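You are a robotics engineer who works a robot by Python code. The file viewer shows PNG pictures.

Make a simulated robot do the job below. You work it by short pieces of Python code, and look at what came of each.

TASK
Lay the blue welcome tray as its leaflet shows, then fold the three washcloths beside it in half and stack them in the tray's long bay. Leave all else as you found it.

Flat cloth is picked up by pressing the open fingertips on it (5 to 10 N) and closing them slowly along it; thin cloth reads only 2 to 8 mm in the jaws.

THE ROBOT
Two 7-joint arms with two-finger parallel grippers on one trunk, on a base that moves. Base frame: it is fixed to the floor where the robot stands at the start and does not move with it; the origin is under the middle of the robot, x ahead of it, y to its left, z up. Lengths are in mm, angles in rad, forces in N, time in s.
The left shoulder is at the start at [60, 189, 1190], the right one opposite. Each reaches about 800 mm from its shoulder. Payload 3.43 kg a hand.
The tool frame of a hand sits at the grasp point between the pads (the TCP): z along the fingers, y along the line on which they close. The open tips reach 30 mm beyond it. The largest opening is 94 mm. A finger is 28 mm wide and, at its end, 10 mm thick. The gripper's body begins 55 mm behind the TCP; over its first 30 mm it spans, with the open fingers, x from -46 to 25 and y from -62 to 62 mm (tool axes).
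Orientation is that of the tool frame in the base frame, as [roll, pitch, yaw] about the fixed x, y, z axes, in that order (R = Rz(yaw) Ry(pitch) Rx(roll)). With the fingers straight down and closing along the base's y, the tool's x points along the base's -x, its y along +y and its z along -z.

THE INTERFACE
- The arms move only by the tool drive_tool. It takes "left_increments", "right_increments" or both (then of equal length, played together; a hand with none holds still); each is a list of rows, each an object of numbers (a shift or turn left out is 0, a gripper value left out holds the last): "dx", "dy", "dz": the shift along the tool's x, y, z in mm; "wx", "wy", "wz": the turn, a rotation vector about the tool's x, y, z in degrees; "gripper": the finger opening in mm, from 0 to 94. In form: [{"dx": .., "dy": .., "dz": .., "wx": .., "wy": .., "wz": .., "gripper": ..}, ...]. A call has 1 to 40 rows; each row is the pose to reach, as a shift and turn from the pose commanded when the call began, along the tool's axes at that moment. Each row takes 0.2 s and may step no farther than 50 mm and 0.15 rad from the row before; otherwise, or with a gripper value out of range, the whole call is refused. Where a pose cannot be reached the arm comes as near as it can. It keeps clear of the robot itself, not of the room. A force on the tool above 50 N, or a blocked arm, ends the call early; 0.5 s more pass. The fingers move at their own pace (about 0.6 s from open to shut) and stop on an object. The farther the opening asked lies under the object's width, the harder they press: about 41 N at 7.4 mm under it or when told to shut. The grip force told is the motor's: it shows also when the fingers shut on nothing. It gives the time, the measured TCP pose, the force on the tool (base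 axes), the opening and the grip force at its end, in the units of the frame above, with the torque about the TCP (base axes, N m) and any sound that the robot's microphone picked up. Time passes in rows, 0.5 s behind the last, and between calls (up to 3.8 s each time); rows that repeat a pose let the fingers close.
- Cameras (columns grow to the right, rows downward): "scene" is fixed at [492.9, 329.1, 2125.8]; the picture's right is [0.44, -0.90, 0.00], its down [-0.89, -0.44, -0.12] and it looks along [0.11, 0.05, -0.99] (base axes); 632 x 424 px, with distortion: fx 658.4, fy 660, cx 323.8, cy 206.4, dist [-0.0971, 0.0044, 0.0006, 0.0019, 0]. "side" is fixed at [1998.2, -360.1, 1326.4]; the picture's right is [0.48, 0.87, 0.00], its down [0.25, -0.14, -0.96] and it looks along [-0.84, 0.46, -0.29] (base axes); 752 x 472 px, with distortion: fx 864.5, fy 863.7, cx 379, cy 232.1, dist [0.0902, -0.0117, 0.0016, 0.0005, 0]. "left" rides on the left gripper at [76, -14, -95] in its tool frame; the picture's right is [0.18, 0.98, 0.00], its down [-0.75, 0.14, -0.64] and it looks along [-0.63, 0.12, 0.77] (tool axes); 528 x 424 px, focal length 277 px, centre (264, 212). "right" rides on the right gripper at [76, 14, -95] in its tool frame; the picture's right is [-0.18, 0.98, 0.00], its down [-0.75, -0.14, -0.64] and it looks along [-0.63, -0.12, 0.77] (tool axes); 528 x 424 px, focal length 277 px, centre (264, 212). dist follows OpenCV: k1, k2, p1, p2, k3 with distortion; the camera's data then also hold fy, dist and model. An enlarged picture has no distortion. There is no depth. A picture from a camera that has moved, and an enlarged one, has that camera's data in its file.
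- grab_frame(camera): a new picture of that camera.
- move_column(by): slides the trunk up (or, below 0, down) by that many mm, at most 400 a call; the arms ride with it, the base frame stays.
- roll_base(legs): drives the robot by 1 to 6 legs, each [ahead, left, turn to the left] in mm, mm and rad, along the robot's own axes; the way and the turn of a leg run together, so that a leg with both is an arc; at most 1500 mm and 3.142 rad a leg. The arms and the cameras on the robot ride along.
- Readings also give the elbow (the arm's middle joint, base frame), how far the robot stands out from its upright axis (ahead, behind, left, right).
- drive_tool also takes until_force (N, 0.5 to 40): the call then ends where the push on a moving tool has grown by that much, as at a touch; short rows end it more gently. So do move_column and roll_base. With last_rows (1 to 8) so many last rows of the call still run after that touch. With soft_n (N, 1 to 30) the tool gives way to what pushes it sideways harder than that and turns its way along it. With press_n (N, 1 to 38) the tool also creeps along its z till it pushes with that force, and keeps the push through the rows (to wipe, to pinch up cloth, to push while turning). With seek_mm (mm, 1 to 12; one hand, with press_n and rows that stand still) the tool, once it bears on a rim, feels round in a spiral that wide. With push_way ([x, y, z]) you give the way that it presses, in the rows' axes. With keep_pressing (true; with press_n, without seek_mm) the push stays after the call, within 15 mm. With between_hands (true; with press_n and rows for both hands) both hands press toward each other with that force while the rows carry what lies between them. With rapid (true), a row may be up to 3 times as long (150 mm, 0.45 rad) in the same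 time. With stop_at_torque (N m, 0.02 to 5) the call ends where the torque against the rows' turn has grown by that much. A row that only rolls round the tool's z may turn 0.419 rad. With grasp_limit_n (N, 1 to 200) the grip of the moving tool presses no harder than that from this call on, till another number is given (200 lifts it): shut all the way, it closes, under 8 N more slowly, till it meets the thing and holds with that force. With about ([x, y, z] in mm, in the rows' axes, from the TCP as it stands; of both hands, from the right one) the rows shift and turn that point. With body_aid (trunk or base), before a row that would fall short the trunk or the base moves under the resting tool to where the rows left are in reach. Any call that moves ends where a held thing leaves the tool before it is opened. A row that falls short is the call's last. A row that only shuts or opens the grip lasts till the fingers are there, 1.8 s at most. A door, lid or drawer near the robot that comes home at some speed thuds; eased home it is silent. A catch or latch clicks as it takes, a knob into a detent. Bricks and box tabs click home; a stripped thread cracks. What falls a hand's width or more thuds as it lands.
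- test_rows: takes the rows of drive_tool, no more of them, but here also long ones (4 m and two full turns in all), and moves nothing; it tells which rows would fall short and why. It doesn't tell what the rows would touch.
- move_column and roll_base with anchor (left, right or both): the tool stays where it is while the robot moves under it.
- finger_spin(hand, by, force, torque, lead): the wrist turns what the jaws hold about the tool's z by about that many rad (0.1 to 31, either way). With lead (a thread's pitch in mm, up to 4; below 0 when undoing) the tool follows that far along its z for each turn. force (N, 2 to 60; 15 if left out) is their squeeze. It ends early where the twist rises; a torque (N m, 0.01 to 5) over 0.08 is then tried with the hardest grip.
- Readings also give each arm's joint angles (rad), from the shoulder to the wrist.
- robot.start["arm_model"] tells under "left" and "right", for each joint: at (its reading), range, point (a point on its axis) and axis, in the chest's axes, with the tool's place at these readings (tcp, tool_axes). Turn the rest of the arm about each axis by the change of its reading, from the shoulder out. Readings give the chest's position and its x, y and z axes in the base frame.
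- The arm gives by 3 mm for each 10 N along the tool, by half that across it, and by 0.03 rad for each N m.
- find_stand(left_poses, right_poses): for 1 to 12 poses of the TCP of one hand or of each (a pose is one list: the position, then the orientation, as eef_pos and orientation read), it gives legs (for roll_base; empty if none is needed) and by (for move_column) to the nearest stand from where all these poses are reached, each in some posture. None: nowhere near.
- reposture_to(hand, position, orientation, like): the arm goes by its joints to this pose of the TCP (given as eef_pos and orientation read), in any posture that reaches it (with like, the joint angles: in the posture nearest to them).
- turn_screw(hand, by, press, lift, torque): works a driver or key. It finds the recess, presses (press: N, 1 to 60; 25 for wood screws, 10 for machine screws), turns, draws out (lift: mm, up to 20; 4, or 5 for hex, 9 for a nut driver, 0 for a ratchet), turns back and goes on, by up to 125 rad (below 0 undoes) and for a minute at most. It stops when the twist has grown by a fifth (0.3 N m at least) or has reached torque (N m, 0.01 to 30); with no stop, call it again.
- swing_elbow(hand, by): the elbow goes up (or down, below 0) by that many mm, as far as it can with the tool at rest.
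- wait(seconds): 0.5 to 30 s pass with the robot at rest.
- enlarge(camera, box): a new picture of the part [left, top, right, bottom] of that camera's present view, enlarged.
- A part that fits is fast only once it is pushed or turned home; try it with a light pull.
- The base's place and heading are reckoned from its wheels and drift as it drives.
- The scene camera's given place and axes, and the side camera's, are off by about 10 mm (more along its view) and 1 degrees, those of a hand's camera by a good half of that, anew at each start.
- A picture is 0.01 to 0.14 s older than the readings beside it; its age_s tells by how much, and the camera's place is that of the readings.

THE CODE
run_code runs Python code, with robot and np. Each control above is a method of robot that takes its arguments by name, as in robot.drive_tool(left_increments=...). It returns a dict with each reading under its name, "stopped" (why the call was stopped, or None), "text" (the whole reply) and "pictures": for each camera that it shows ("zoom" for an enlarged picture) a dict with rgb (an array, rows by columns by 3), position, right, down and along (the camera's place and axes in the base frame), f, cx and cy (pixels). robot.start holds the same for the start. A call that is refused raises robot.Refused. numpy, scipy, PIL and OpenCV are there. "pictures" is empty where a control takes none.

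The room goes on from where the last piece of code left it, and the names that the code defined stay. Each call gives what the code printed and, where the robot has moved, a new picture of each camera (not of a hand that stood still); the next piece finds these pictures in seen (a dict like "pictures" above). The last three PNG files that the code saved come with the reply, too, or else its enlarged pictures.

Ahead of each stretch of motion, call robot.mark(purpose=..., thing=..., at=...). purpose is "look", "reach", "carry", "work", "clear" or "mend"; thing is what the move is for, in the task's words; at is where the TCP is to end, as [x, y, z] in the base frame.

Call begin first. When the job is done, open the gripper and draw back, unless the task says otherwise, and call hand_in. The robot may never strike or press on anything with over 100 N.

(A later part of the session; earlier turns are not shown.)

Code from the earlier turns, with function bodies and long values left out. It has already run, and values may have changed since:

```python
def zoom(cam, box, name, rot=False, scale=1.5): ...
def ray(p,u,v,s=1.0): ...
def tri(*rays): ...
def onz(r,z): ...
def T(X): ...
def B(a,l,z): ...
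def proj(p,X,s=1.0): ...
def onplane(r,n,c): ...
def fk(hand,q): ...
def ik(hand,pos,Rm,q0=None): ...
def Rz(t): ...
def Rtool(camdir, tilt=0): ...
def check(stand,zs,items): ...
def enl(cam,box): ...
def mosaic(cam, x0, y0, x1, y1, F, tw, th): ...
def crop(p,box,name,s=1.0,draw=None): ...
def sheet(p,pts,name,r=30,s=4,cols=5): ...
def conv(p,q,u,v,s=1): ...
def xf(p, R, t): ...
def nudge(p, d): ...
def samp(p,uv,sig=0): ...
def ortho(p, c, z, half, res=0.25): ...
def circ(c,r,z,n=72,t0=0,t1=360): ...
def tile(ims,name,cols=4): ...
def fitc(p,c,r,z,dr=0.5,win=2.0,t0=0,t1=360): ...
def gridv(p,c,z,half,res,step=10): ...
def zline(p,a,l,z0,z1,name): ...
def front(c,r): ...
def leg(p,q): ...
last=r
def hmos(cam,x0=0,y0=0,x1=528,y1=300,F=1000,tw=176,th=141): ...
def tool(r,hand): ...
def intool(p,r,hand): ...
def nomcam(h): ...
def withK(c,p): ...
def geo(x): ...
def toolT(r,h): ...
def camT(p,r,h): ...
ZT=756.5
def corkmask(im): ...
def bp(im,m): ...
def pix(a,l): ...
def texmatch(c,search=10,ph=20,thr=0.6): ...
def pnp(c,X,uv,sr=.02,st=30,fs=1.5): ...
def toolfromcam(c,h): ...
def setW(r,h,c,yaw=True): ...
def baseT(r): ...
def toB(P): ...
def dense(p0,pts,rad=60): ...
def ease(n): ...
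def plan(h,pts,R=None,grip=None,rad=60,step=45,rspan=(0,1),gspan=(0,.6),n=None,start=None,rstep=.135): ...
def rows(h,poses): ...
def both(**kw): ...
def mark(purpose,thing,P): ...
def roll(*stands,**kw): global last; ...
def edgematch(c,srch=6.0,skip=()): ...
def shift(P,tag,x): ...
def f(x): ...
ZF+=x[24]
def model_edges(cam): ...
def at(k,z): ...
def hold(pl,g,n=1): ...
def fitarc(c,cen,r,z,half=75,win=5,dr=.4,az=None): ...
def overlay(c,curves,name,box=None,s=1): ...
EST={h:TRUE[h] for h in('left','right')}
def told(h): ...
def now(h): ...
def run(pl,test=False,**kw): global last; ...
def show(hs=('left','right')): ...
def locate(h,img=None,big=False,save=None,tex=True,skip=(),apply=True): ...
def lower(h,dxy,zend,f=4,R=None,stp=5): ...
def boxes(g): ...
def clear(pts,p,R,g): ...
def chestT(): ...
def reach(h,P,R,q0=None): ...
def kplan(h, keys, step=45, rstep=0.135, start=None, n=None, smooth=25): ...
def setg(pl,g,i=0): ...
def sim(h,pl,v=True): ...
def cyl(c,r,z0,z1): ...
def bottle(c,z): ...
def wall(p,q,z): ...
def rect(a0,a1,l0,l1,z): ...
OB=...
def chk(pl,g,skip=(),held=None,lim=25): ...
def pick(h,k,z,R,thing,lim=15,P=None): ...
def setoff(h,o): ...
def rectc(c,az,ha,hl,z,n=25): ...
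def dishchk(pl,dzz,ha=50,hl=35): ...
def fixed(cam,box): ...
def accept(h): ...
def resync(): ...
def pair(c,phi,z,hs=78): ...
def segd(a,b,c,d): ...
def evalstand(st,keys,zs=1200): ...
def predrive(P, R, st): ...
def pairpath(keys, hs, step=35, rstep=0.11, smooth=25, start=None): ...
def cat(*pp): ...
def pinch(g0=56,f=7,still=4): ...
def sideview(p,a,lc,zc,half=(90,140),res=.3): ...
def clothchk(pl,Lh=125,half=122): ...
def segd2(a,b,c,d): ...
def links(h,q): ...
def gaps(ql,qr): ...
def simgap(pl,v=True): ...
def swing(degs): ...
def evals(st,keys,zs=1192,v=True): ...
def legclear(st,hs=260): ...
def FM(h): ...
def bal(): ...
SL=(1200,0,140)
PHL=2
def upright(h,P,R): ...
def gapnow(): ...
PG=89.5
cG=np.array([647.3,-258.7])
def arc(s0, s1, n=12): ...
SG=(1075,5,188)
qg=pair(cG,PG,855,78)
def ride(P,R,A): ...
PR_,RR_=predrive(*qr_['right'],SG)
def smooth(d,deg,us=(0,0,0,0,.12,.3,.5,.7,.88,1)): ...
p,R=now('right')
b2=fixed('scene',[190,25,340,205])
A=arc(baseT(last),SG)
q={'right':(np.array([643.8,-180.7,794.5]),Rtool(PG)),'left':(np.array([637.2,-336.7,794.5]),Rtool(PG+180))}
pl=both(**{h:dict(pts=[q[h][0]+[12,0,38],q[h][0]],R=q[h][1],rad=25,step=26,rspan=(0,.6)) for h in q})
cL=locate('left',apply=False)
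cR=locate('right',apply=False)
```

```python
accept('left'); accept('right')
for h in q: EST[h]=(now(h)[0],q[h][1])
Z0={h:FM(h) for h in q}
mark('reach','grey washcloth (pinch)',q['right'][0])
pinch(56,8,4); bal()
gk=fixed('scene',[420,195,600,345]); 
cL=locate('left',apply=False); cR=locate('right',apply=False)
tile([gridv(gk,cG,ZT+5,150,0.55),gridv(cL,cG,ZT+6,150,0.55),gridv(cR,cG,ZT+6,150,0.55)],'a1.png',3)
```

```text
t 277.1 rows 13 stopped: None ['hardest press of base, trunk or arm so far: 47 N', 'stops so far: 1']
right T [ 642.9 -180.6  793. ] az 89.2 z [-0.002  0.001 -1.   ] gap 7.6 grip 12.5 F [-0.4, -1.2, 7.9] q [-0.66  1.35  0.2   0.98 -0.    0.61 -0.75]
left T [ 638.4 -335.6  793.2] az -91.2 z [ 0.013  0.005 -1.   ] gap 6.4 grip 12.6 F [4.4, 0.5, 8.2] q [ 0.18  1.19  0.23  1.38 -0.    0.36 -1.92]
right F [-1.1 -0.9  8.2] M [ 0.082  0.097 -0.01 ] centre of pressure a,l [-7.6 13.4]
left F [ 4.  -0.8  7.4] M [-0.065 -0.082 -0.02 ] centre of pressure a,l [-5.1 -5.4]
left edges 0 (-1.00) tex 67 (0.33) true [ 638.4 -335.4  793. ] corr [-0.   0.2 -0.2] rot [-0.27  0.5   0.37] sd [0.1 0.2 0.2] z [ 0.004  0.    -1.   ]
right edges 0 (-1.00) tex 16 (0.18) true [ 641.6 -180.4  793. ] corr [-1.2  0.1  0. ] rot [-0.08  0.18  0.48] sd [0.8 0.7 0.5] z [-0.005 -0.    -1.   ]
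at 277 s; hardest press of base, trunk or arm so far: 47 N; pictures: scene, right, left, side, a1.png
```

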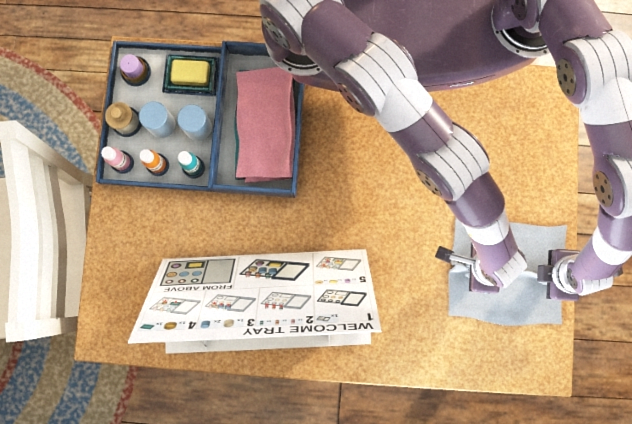

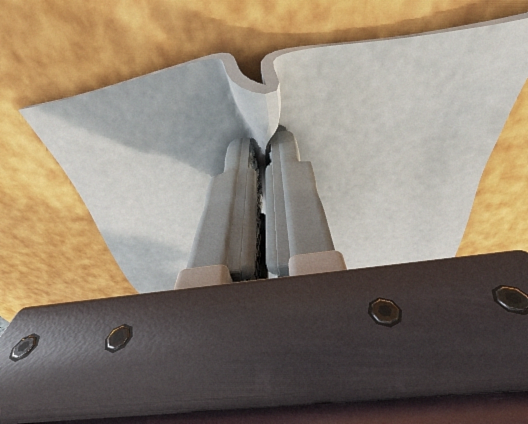

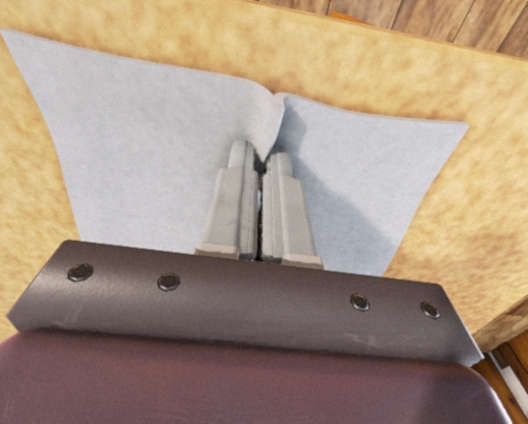

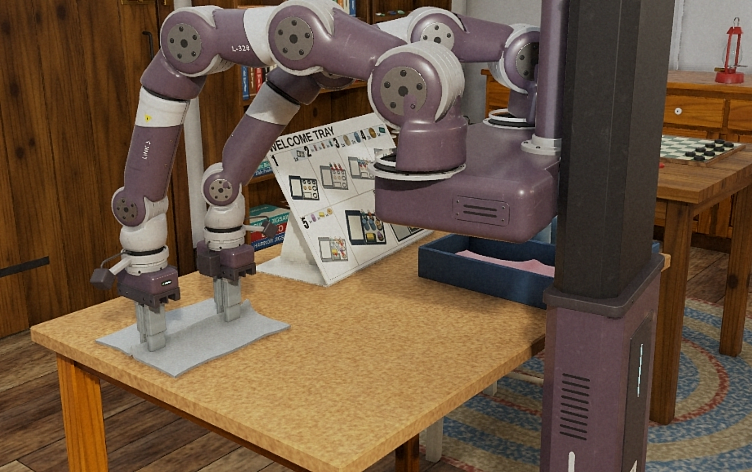

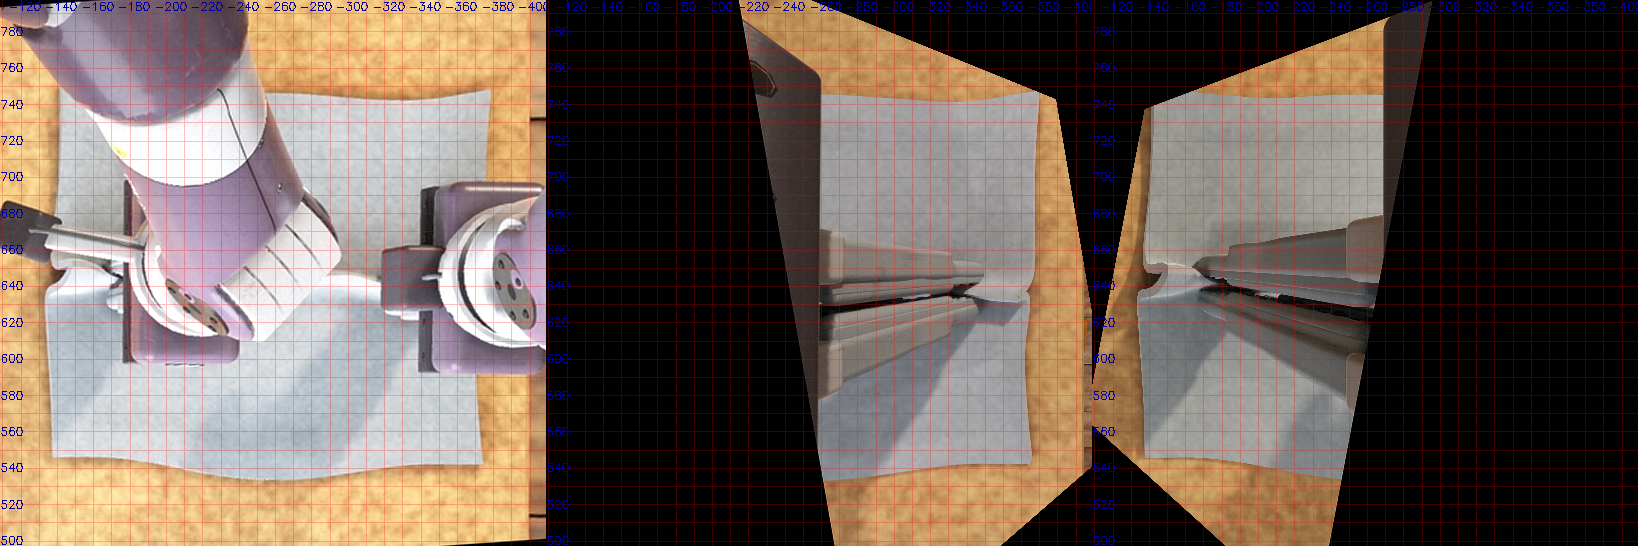

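```python
for h in q: EST[h]=(told(h)[0]-[0,0,1.5],q[h][1])
Pm,Rm=predrive(np.array([921,290,990.]),Rtool(PHL),SL); phm=np.degrees(np.arctan2(Rm[1,0],Rm[0,0])); print(Pm.round(0),phm)
m=(now('right')[0]+now('left')[0])/2; ph0=np.degrees(np.arctan2(*(now('right')[0]-now('left')[0])[[1,0]])); print(m,ph0,np.linalg.norm(now('right')[0]-now('left')[0]))
pl=pairpath([(m[0],m[1],915,ph0),(652,-215,970,84),(678,-110,990,66),(*Pm,phm)],77.5,step=32)
simgap(pl); chk(pl['left'],6,lim=100); chk(pl['right'],6,lim=100); run(pl,test=True)
A=arc(baseT(last),SL); rd={h:ride(pl[h][-1][0],pl[h][-1][1],A) for h in pl}
chk(rd['left'],6,lim=100); chk(rd['right'],6,lim=100)
def clothchk2(pl,Lh=120,half=122,lim=100):
    res={}
    for i,((pr_,R,_),(pl_,_,_)) in enumerate(zip(pl['right'],pl['left'])):
        m=(pr_+pl_)/2
        for k,Q in OB.items():
            qq=(Q-m)@R; d=np.linalg.norm(np.maximum(np.maximum(np.array([-half,-6,20])-qq,qq-np.array([half,6,30+Lh])),0),axis=1).min()
            if d<res.get(k,(lim,))[0]: res[k]=(round(float(d),1),i)
    print('cloth clearance',res)
clothchk2(pl); clothchk2(rd); print([legclear(x) for x in A])
```

```text
[678. -11. 990.] 50.63119010818343
[ 640.63409522 -258.0987392   791.60399695] 88.35386058590905 155.1195821628032
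arm gap [151 151 151 150 150 150 150 150 150 150 150 150 150 150 149 149]
 jL [-0.44  0.72  0.14  1.64  0.    0.64 -1.97] jR [-0.32  0.28  0.46  2.09 -0.    0.31 -0.42] max j6 0.64 0.7
clearance {'leaf': (83.3, 15)}
clearance {}
16 rows: every row is in reach
clearance {'leaf': (50.8, 4)}
clearance {}
cloth clearance {'leaf': (59.9, 15)}
cloth clearance {'leaf': (3.3, 4), 'bay': (21.5, 11), 'low': (88.1, 12), 'tumbB': (85.4, 12)}
[(54, 69), (64, 87), (73, 106), (78, 110), (82, 112), (85, 113), (87, 114), (87, 115), (87, 115), (86, 115), (84, 114), (80, 113), (76, 112)]
at 277 s; hardest press of base, trunk or arm so far: 47 N; pictures: scene, side
```

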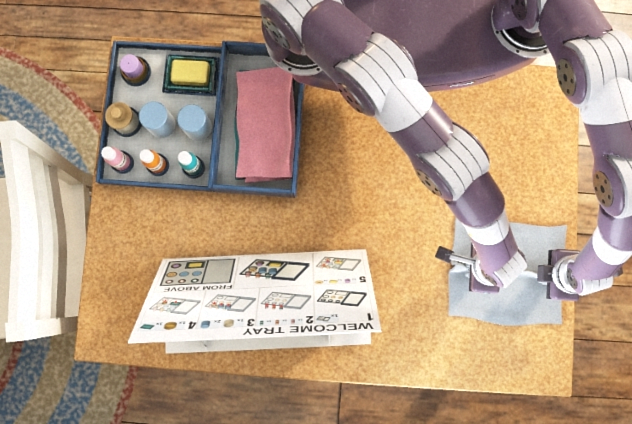

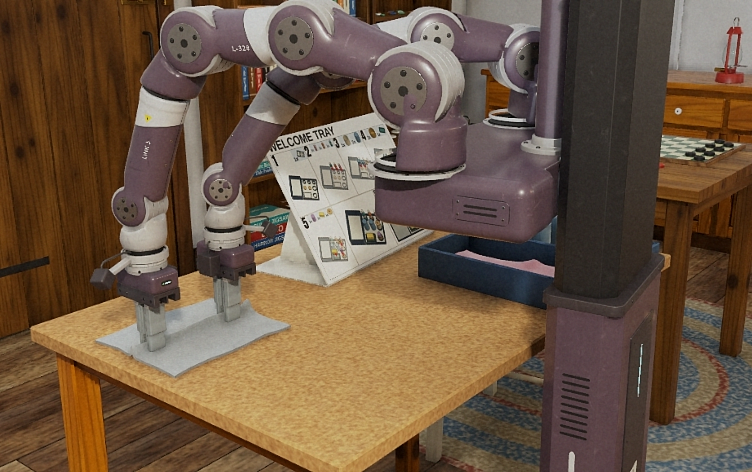

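```python
MID=(1170,8,177)
A=arc(baseT(last),MID,8)+arc(MID,SL,10)[1:]; rd={h:ride(pl[h][-1][0],pl[h][-1][1],A) for h in pl}
chk(rd['left'],6,lim=120); chk(rd['right'],6,lim=120); clothchk2(rd); print([legclear(x) for x in A])
```

```text
clearance {'leaf': (81.2, 2)}
clearance {}
cloth clearance {'leaf': (46.3, 9), 'bay': (21.5, 13), 'low': (88.1, 18), 'tumbB': (85.4, 18)}
[(54, 69), (57, 84), (59, 98), (62, 112), (65, 126), (68, 141), (71, 154), (72, 163), (74, 171), (80, 167), (85, 162), (88, 157), (90, 151), (91, 145), (90, 139), (89, 133), (86, 126), (81, 119), (76, 112)]
at 277 s; hardest press of base, trunk or arm so far: 47 N; pictures: none, as the robot has not moved
```

```python
mark('carry','grey washcloth',pair((921,290),PHL,990,77)['right'][0])
run(pl); gapnow()
sv=fixed('side',[150,120,400,320]); tile([sv['rgb']],'a1.png',1)
```

```text
t 281.4 rows 16 stopped: None ['hardest press of base, trunk or arm so far: 47 N', 'stops so far: 1']
right T [727.2  48.3 989.4] az 50.5 z [ 0.006  0.01  -1.   ] gap 5.8 grip 5.6 F [-0.1, -1.1, -0.4] q [-0.32  0.26  0.49  2.07 -0.02  0.33 -0.39]
left T [628.2 -71.7 990.2] az -129.6 z [ 0.012  0.008 -1.   ] gap 4.4 grip 41.1 F [-0.1, 0.7, -0.1] q [-0.43  0.69  0.18  1.62  0.02  0.65 -1.99]
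elbows 231.0 [231. 210. 231. 150.]
at 282 s; hardest press of base, trunk or arm so far: 47 N; pictures: scene, right, left, side, a1.png
```

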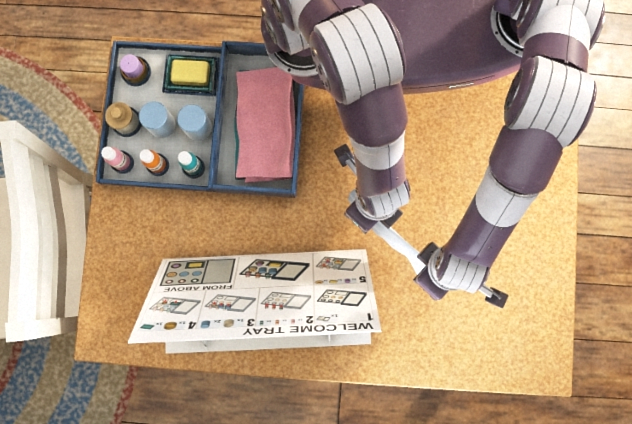

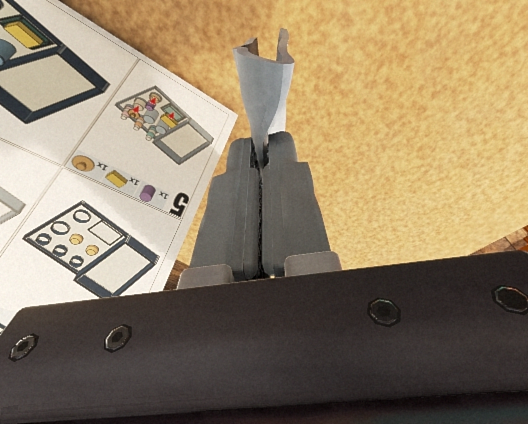

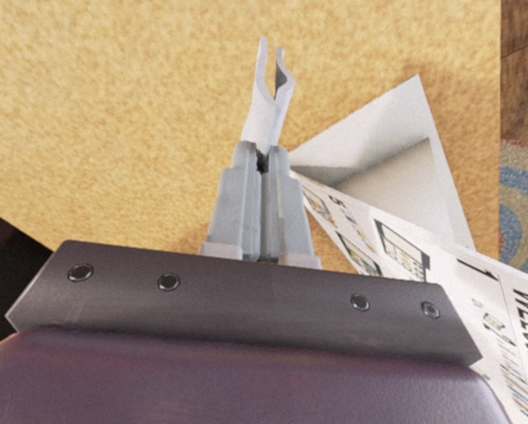

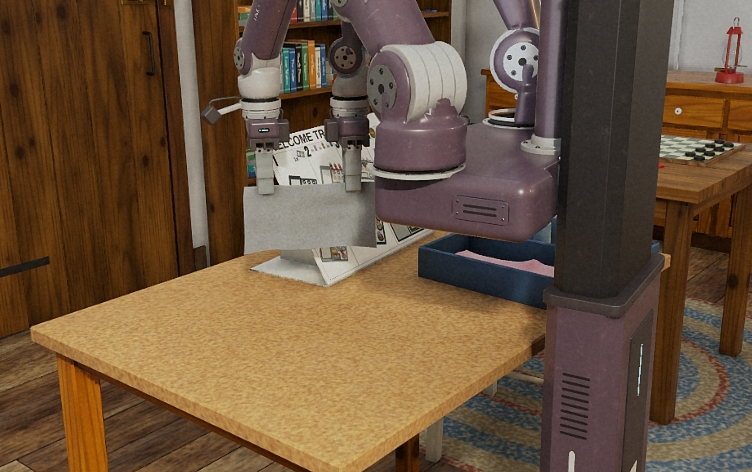

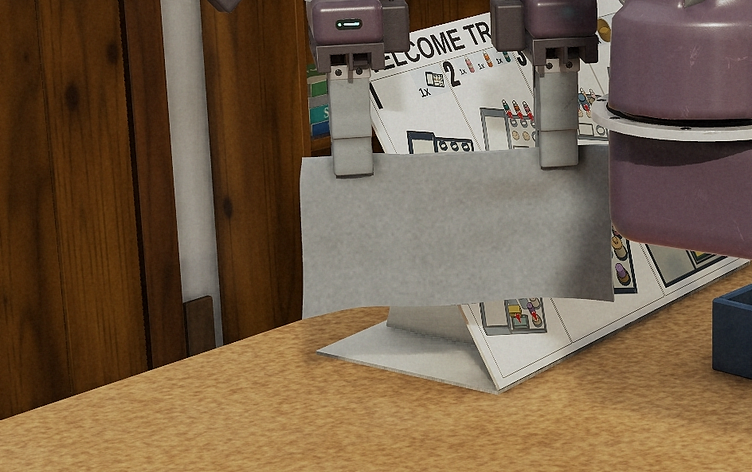

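```python
roll(MID,SL); resync(); gapnow()
cL=locate('left',big=True,apply=False); cR=locate('right',big=True,apply=False)
tile([cL['rgb']],'a1.png',1); tile([cR['rgb']],'a2.png',1)
```

```text
None [1197.    -3.6  140.1] ['robot x, y, heading: [1134.3, 438.7, 2.826]', 'hardest press of base, trunk or arm so far: 47 N', 'stops so far: 1']
left T [847.  280.6 989.7] az -178.1 z [ 0.009 -0.005 -1.   ] gap 4.4 grip 41.2 F [0.6, 0.6, 0.0] q [-0.44  0.69  0.18  1.62  0.01  0.65 -1.99]
right T [999.8 285.7 989.1] az 2.2 z [ 0.012  0.002 -1.   ] gap 5.8 grip 5.8 F [-1.5, -1.0, -0.5] q [-0.32  0.26  0.49  2.07 -0.02  0.33 -0.39]
elbows 232.0 [231. 210. 231. 149.]
left edges 126 (0.27) tex 78 (0.20) true [840.9 286.5 990. ] corr [-6.1  5.9  0.3] rot [0.5  0.38 0.55] sd [0.3 0.2 0.2] z [ 0.003  0.003 -1.   ]
right edges 78 (0.16) tex 202 (0.13) true [997.5 290.8 988.4] corr [-2.4  5.1 -0.7] rot [0.2  0.36 0.47] sd [0.2 0.2 0.2] z [ 0.006  0.006 -1.   ]
at 288 s; hardest press of base, trunk or arm so far: 47 N; pictures: scene, right, left, side, a1.png, a2.png
```

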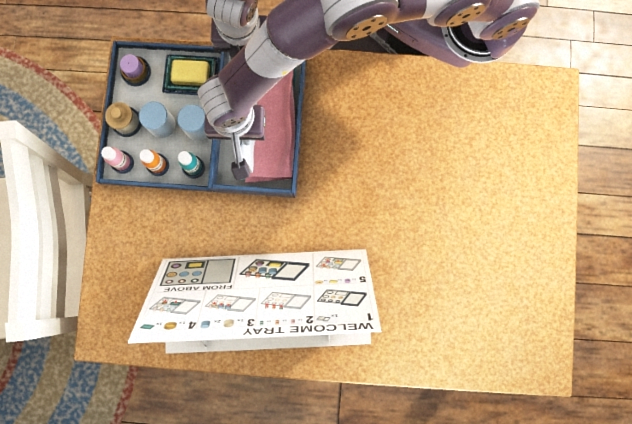

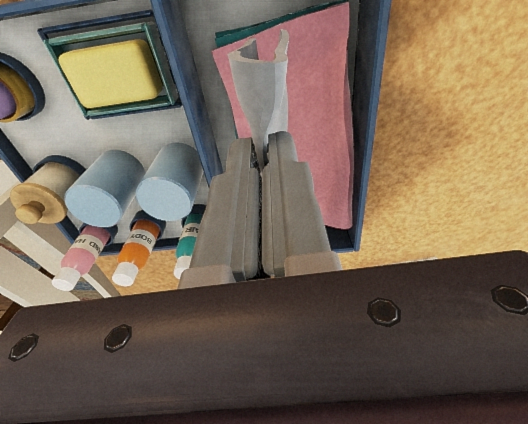

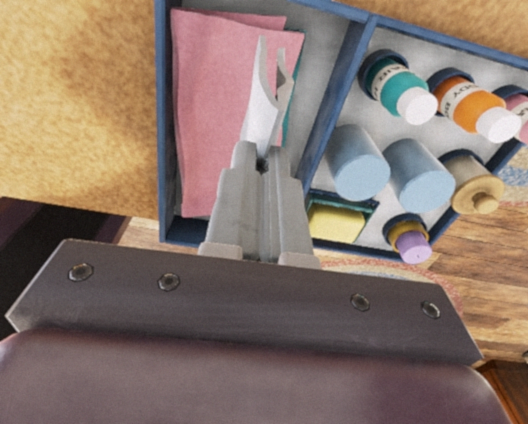

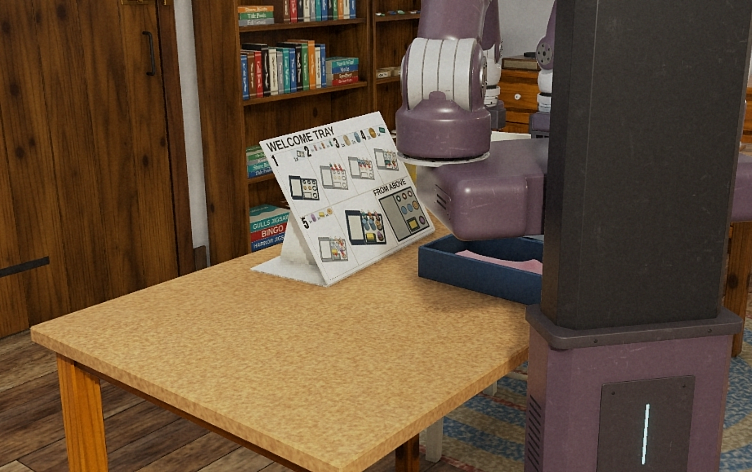

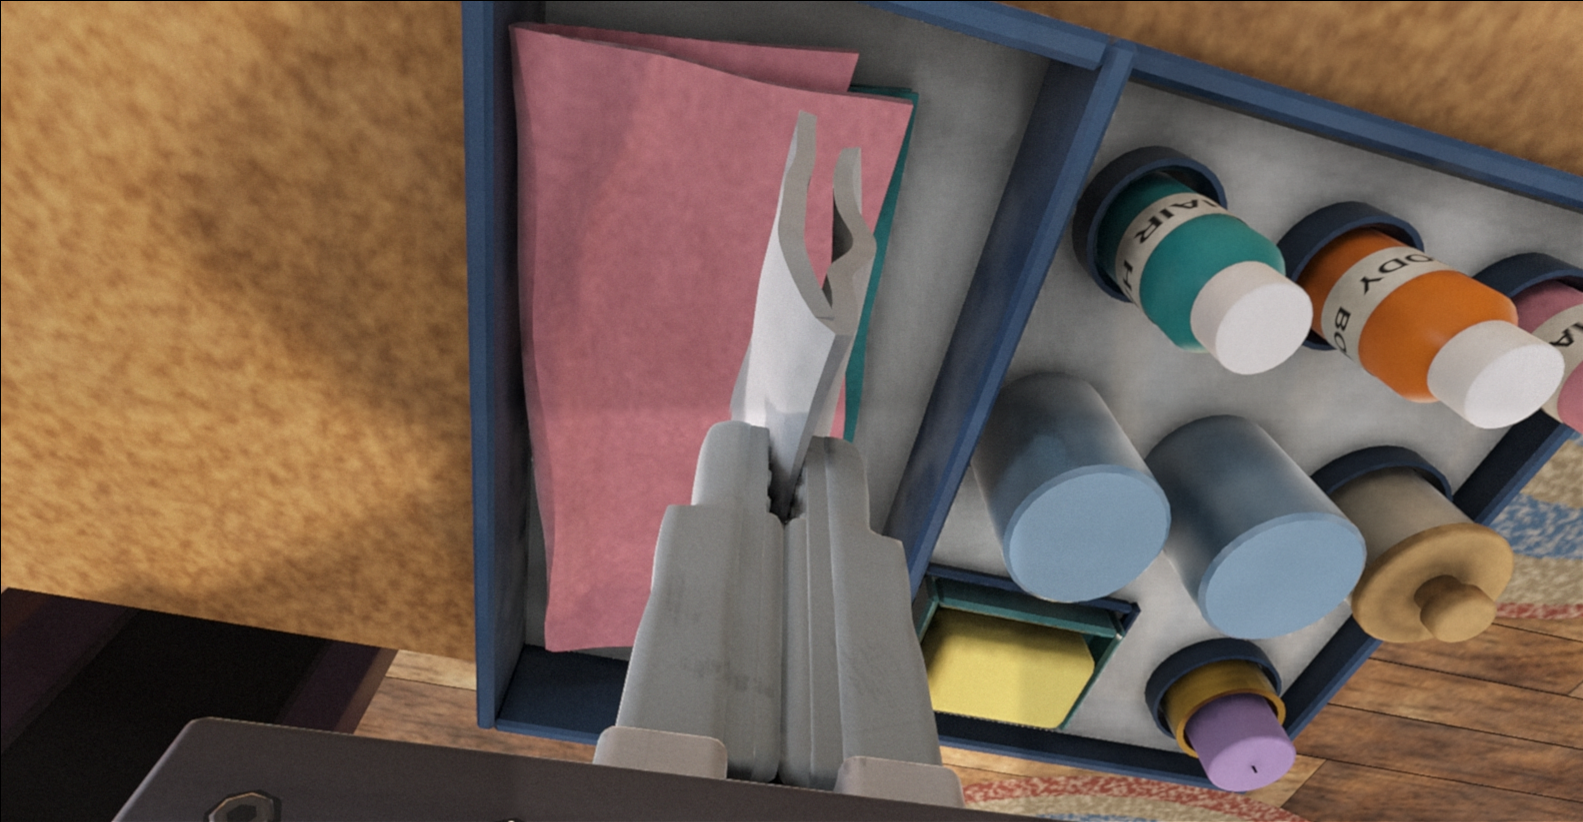

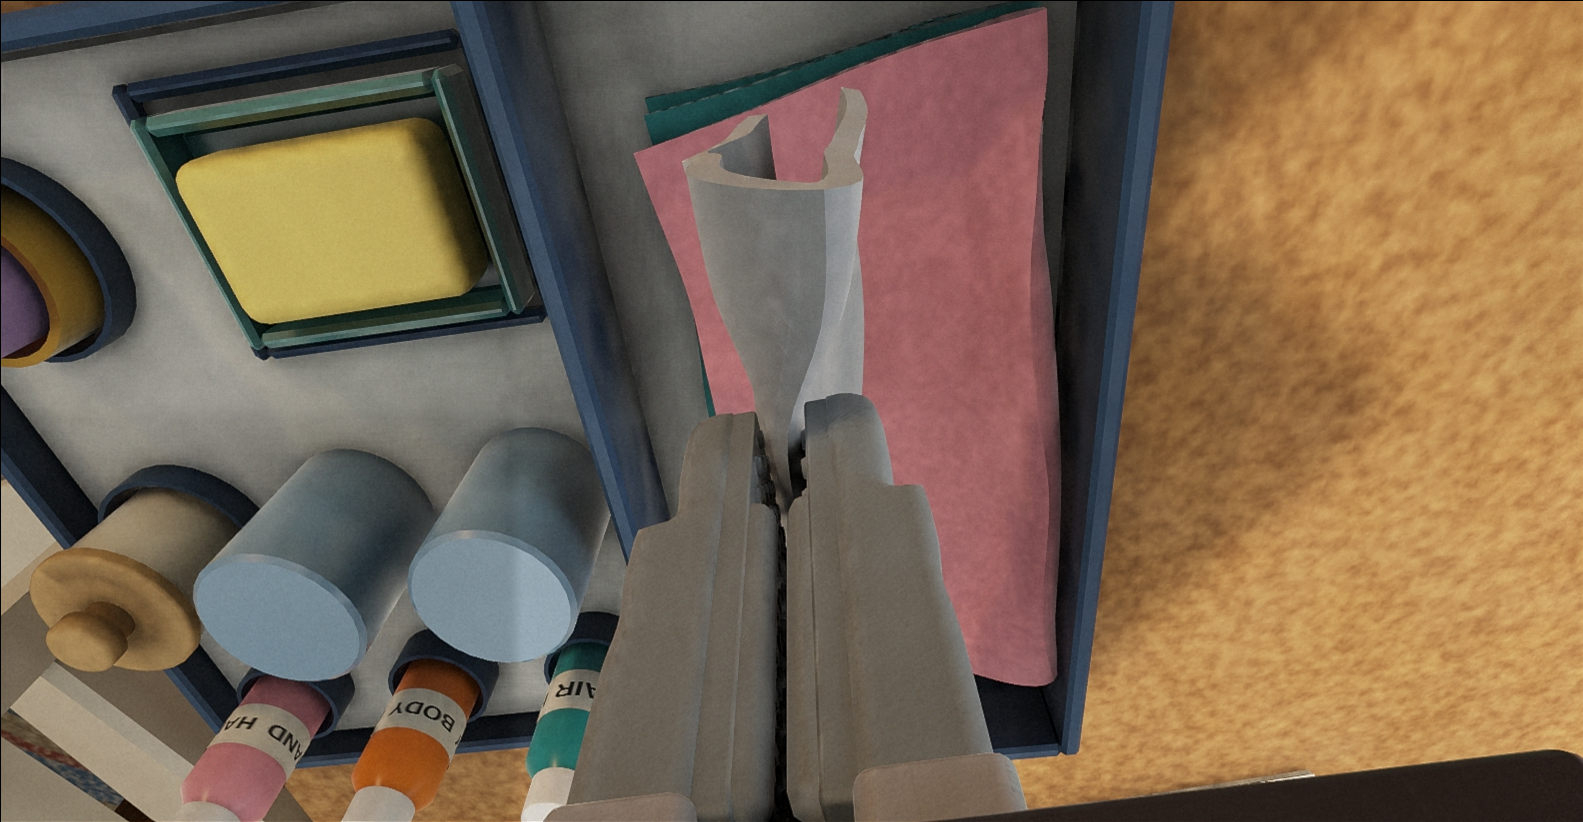

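```python
accept('left'); accept('right')
pl=pairpath([(919,328,962,2.5),(919,336,942,2.5),(919,335,928,2.5),(919,285,884,2.5),(919,241,848,2.5),(919,233,833,2.5)],77.8,step=15,smooth=8)
g,_=simgap(pl); clothchk({h:v[:7] for h,v in pl.items()},Lh=112); chk(pl['left'],6); chk(pl['right'],6)
gu=gaps(upright('left',*pl['left'][-1][:2]),upright('right',*pl['right'][-1][:2]))[:2,:2].min(); print(gu)
assert min(g.min(),gu)>130
mark('carry','grey washcloth',pl['right'][-1][0])
run(pl); gapnow()
cL=locate('left',apply=False); cR=locate('right',apply=False)
tile([gridv(cL,(850,279),ZF+24,(85,90),0.3),gridv(cR,(1000,279),ZF+24,(85,90),0.3)],'a1.png',2)
```

```text
arm gap [149 149 149 149 149 149 150 150 150 151 151 150 151 149 148 146 145]
 jL [-0.37  0.94  0.36  1.61  0.    0.22 -2.03] jR [-0.51  0.68  0.72  1.81  0.02 -0.07 -0.25] max j6 0.68 0.31
cloth clearance {'bay': (12.2, 5), 'low': (23.9, 5)}
clearance {'bay': (10.1, 16)}
clearance {'bay': (16.4, 16)}
138.51674781094385
t 291.6 rows 17 stopped: None ['hardest press of base, trunk or arm so far: 47 N', 'stops so far: 1']
right T [997.5 235.1 833.6] az 1.9 z [ 0.007  0.001 -1.   ] gap 5.8 grip 5.3 F [0.0, -0.3, 0.1] q [-0.51  0.72  0.67  1.84  0.03 -0.09 -0.25]
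left T [841.5 227.8 833.5] az -178.1 z [ 0.007 -0.005 -1.   ] gap 4.4 grip 40.5 F [-0.4, 0.5, 0.2] q [-0.37  0.93  0.4   1.58  0.01  0.23 -2.05]
elbows 147.0 [146. 145. 146. 142.]
left edges 22 (0.05) tex 9 (0.35) true [841.1 229.2 833.6] corr [-0.4  1.3  0.1] rot [0.07 0.73 0.89] sd [0.6 0.8 0.4] z [-0.005 -0.004 -1.   ]
right edges 11 (0.85) tex 0 (-1.00) true [997.2 232.6 833.6] corr [-0.3 -2.5  0. ] rot [-0.   -0.04  2.44] sd [15.   9.9 11.4] z [ 0.008  0.001 -1.   ]
at 292 s; hardest press of base, trunk or arm so far: 47 N; pictures: scene, right, left, side, a1.png
```

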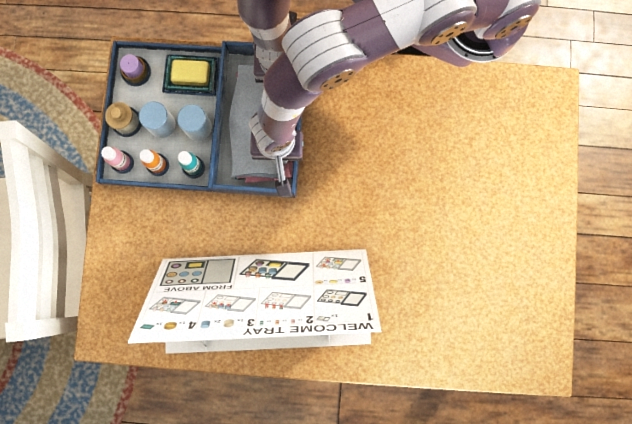

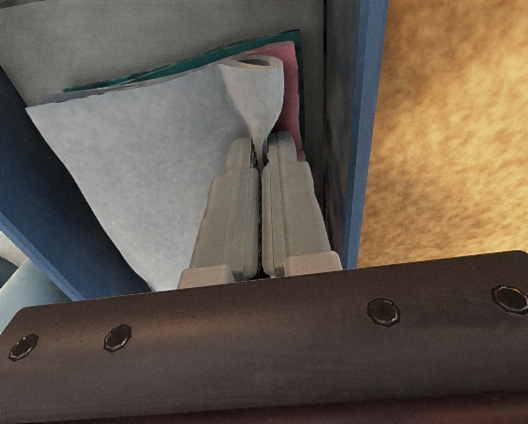

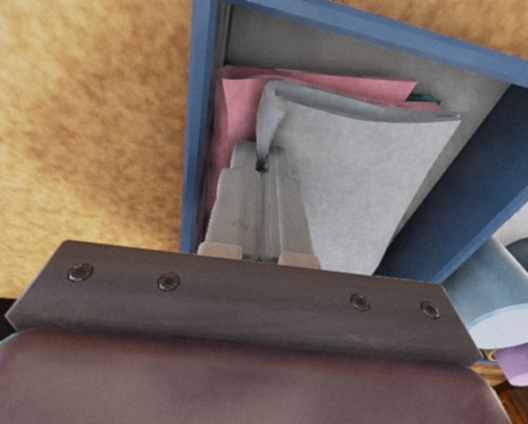

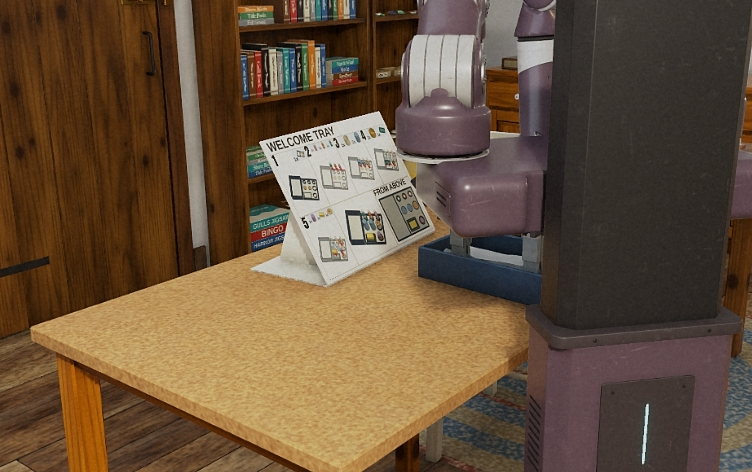

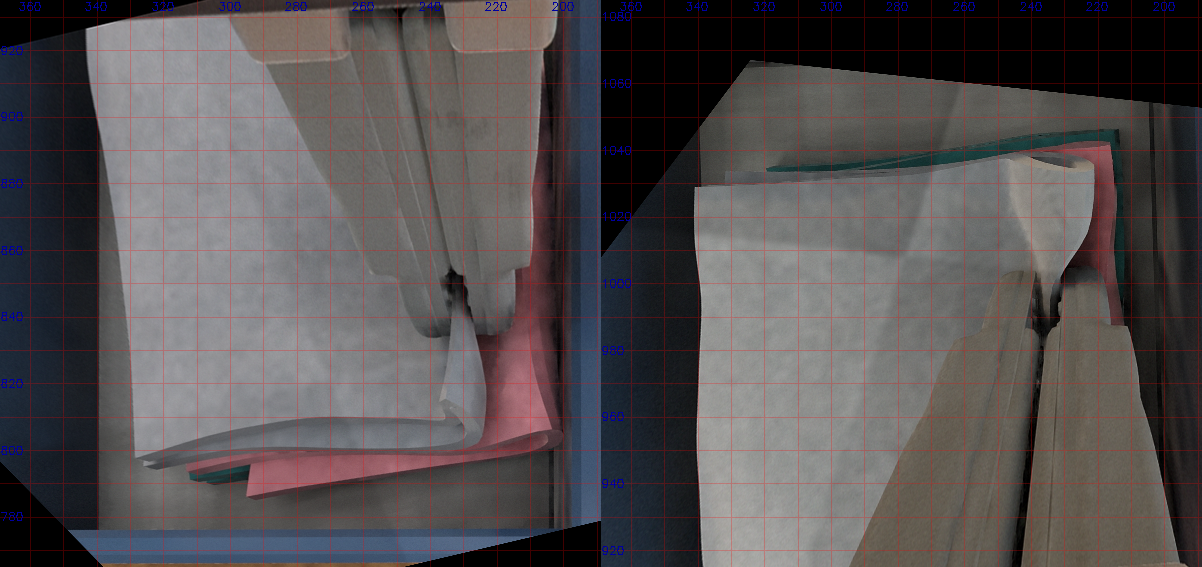

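```python
pR,RR=now('right');pL,RL=now('left')
dR=[(0,1,0),(0,2,1),(0,2,3),(0,2,12),(0,2,28),(0,2,48),(0,2,66),(0,2,76)]
dL=[(0,2,0),(0,3,1),(0,3,3),(0,3,12),(0,3,28),(0,2,48),(0,0,66),(0,-2,76)]
pl={'right':[(pR+d,RR,24) for d in dR],'left':[(pL+d,RL,24) for d in dL]}
simgap(pl); chk(pl['left'],24); chk(pl['right'],24)
mark('clear','grey washcloth',pl['right'][-1][0])
run(pl)
cL=locate('left',apply=False); cR=locate('right',apply=False)
tile([gridv(cL,(850,279),ZF+24,(85,90),0.3),gridv(cR,(1000,279),ZF+24,(85,90),0.3)],'a1.png',2)
tile([cL['rgb']],'a2.png',1); tile([cR['rgb']],'a3.png',1)
```

```text
arm gap [143 143 143 145 147 149 151 152]
 jL [-0.37  0.72  0.37  1.72  0.    0.33 -2.04] jR [-0.5   0.48  0.61  2.   -0.03  0.05 -0.21] max j6 0.33 0.05
clearance {'bay': (4.9, 0)}
clearance {'bay': (9.0, 0)}
t 293.6 rows 8 stopped: None ['hardest press of base, trunk or arm so far: 47 N', 'stops so far: 1']
right T [997.2 237.9 909.6] az 1.9 z [ 0.005 -0.003 -1.   ] gap 23.8 grip 0.2 F [0.0, -0.4, -0.1] q [-0.5   0.44  0.63  2.    0.01  0.08 -0.24]
left T [841.4 226.6 910.1] az -178.1 z [ 0.007 -0.005 -1.   ] gap 24.4 grip 0.1 F [-0.3, 0.4, 0.1] q [-0.37  0.7   0.37  1.72  0.01  0.35 -2.05]
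left edges 51 (0.14) tex 48 (0.27) true [841.8 226.1 909.1] corr [ 0.4 -0.5 -1. ] rot [0.56 0.36 0.55] sd [0.2 0.2 0.2] z [ 0.001  0.004 -1.   ]
right edges 18 (0.19) tex 60 (0.15) true [997.  237.7 908.5] corr [-0.2 -0.2 -1.1] rot [0.13 0.3  0.59] sd [0.3 0.3 0.2] z [-0.    -0.001 -1.   ]
at 294 s; hardest press of base, trunk or arm so far: 47 N; pictures: scene, right, left, side, a1.png, a2.png, a3.png
```

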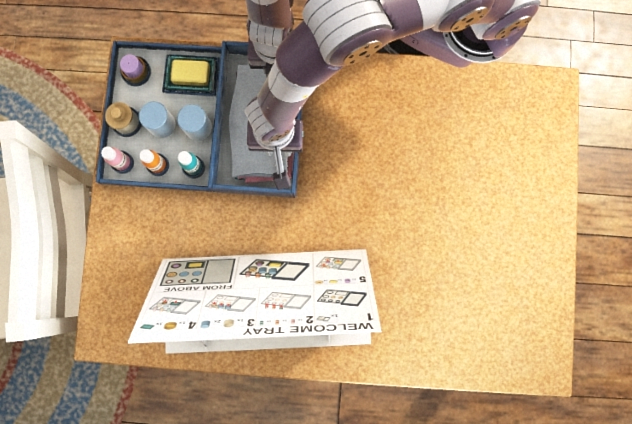

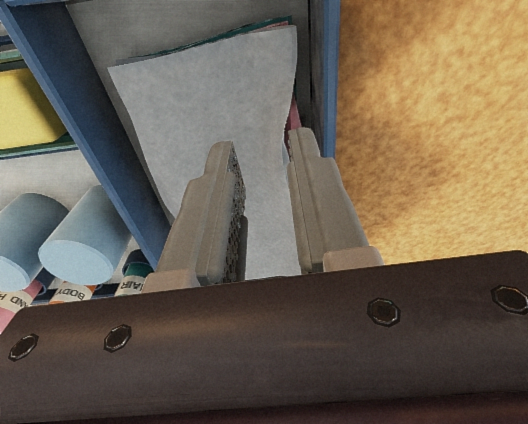

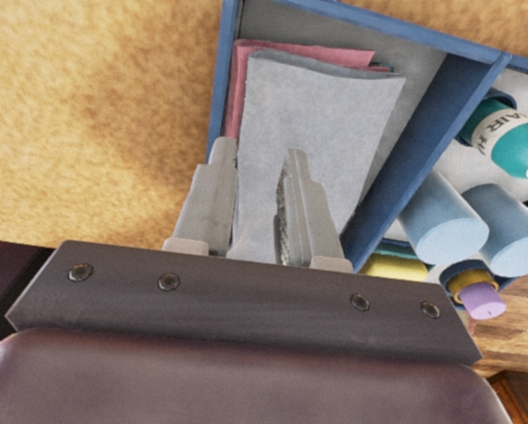

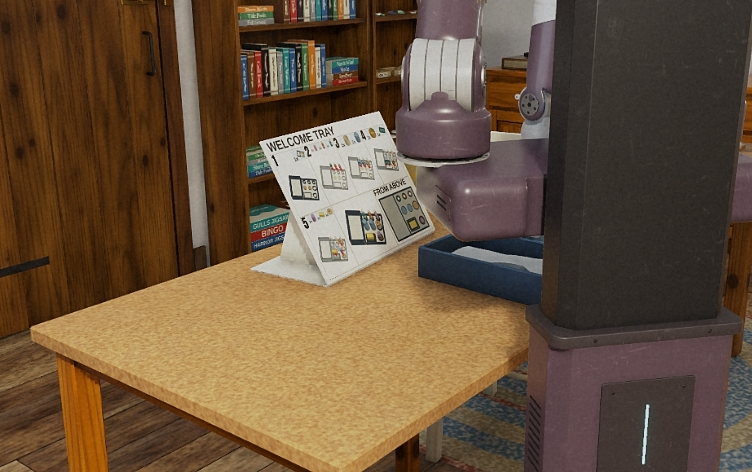

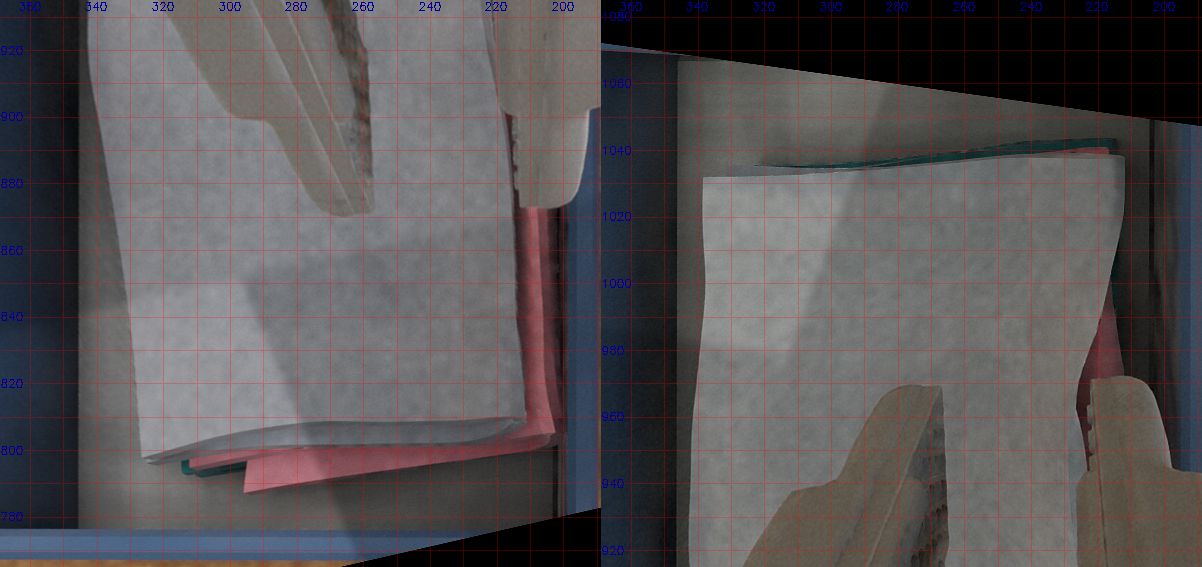

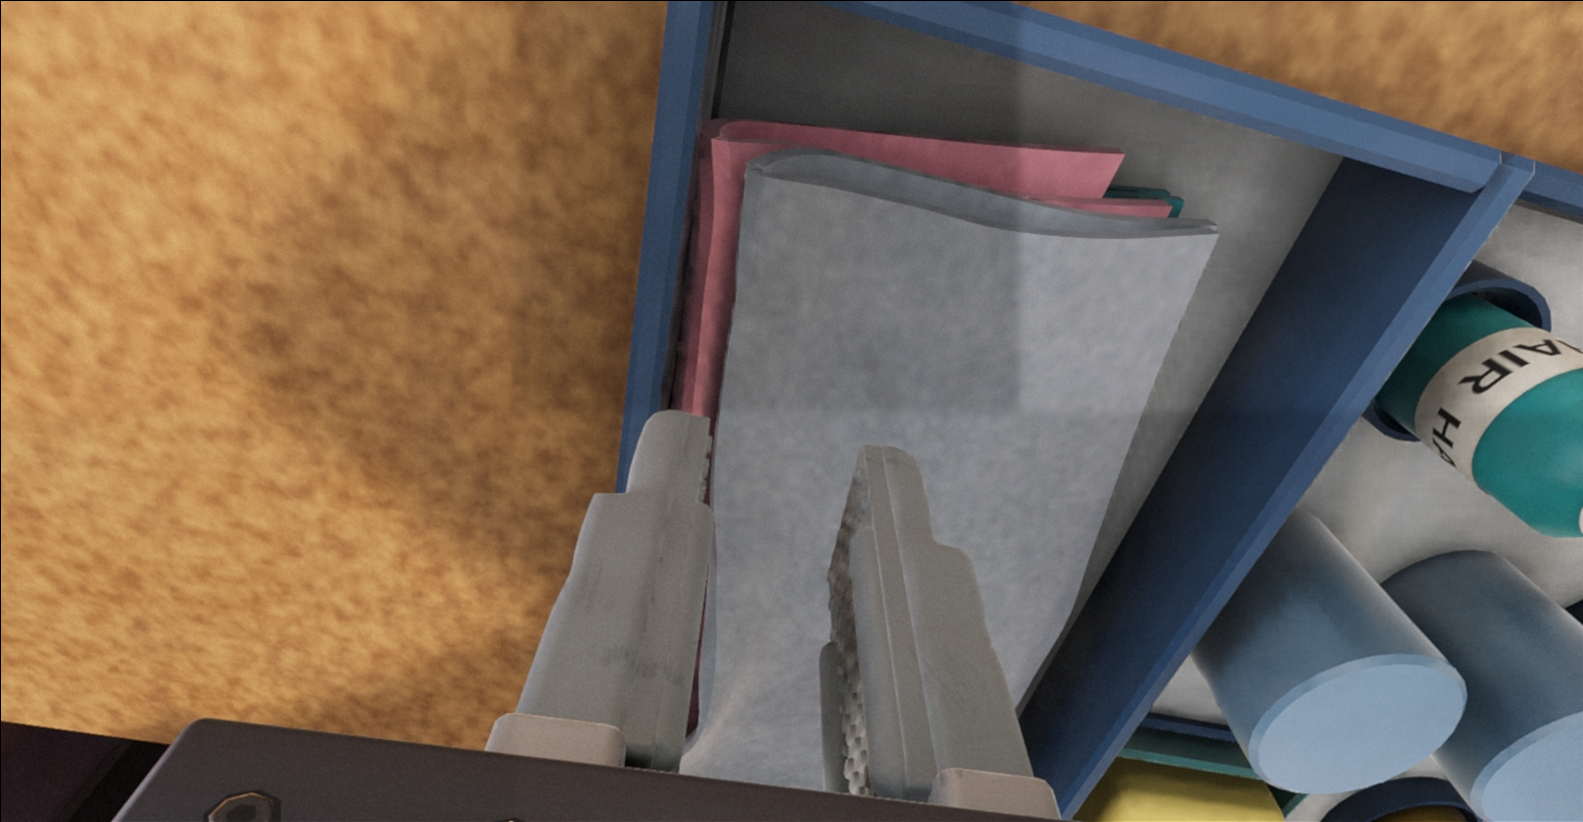

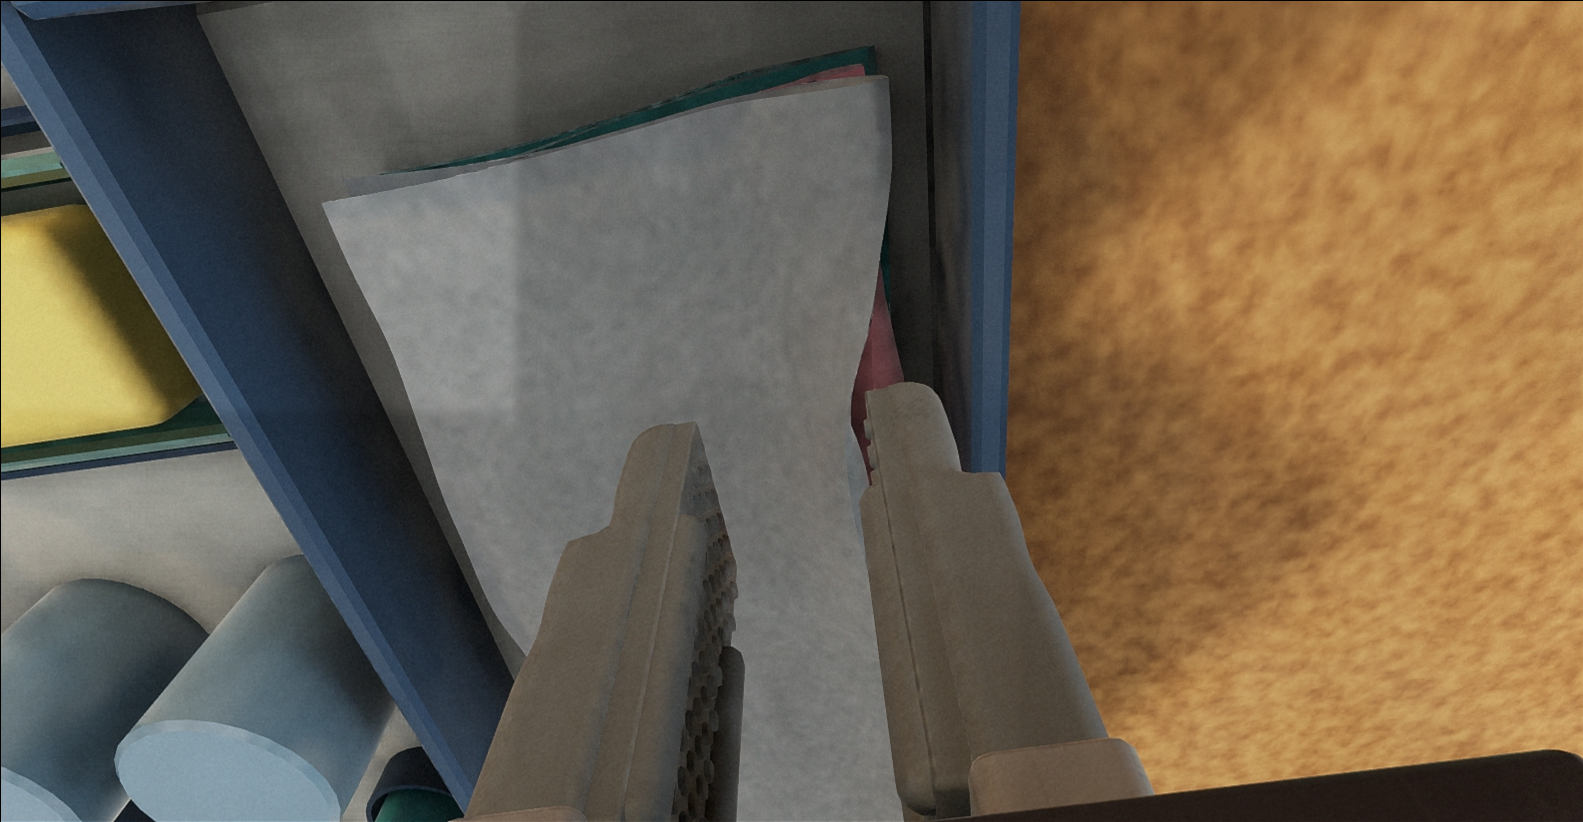

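```python
accept('left'); accept('right')
pl=both(left=dict(pts=[(825,175,965),(770,-20,980)],R=Rtool(220),grip=90,rad=50,step=38,gspan=(.15,1)),
        right=dict(pts=[(985,212,960),(905,95,980)],R=Rtool(40),grip=90,rad=50,step=38,gspan=(.15,1)))
g,_=simgap(pl); chk(pl['left'],90,lim=100); chk(pl['right'],90,lim=100)
gu=[gaps(upright('left',*a[:2]),upright('right',*b[:2])).min() for a,b in zip(pl['left'],pl['right'])]; print(np.round(gu))
cp,Rc=chestT(); print('right camera x in chest axes',[round((Rc.T@(p+R@np.array([76,14,-95])-cp))[0]) for p,R,_ in pl['right']])
run(pl,test=True)
```

```text
arm gap [154 157 159 161 162 163 166 169 172 173]
 jL [ 0.37  0.29  0.44  2.18  0.01  0.23 -2.12] jR [-0.93  0.48  0.41  1.77 -0.    0.49 -0.46] max j6 0.34 0.49
clearance {'bay': (70.6, 0)}
clearance {'bay': (67.2, 0)}
[153. 155. 158. 160. 161. 162. 165. 168. 171. 173.]
right camera x in chest axes [239, 240, 241, 242, 244, 247, 250, 253, 256, 257]
10 rows: every row is in reach
at 294 s; hardest press of base, trunk or arm so far: 47 N; pictures: scene, side
```

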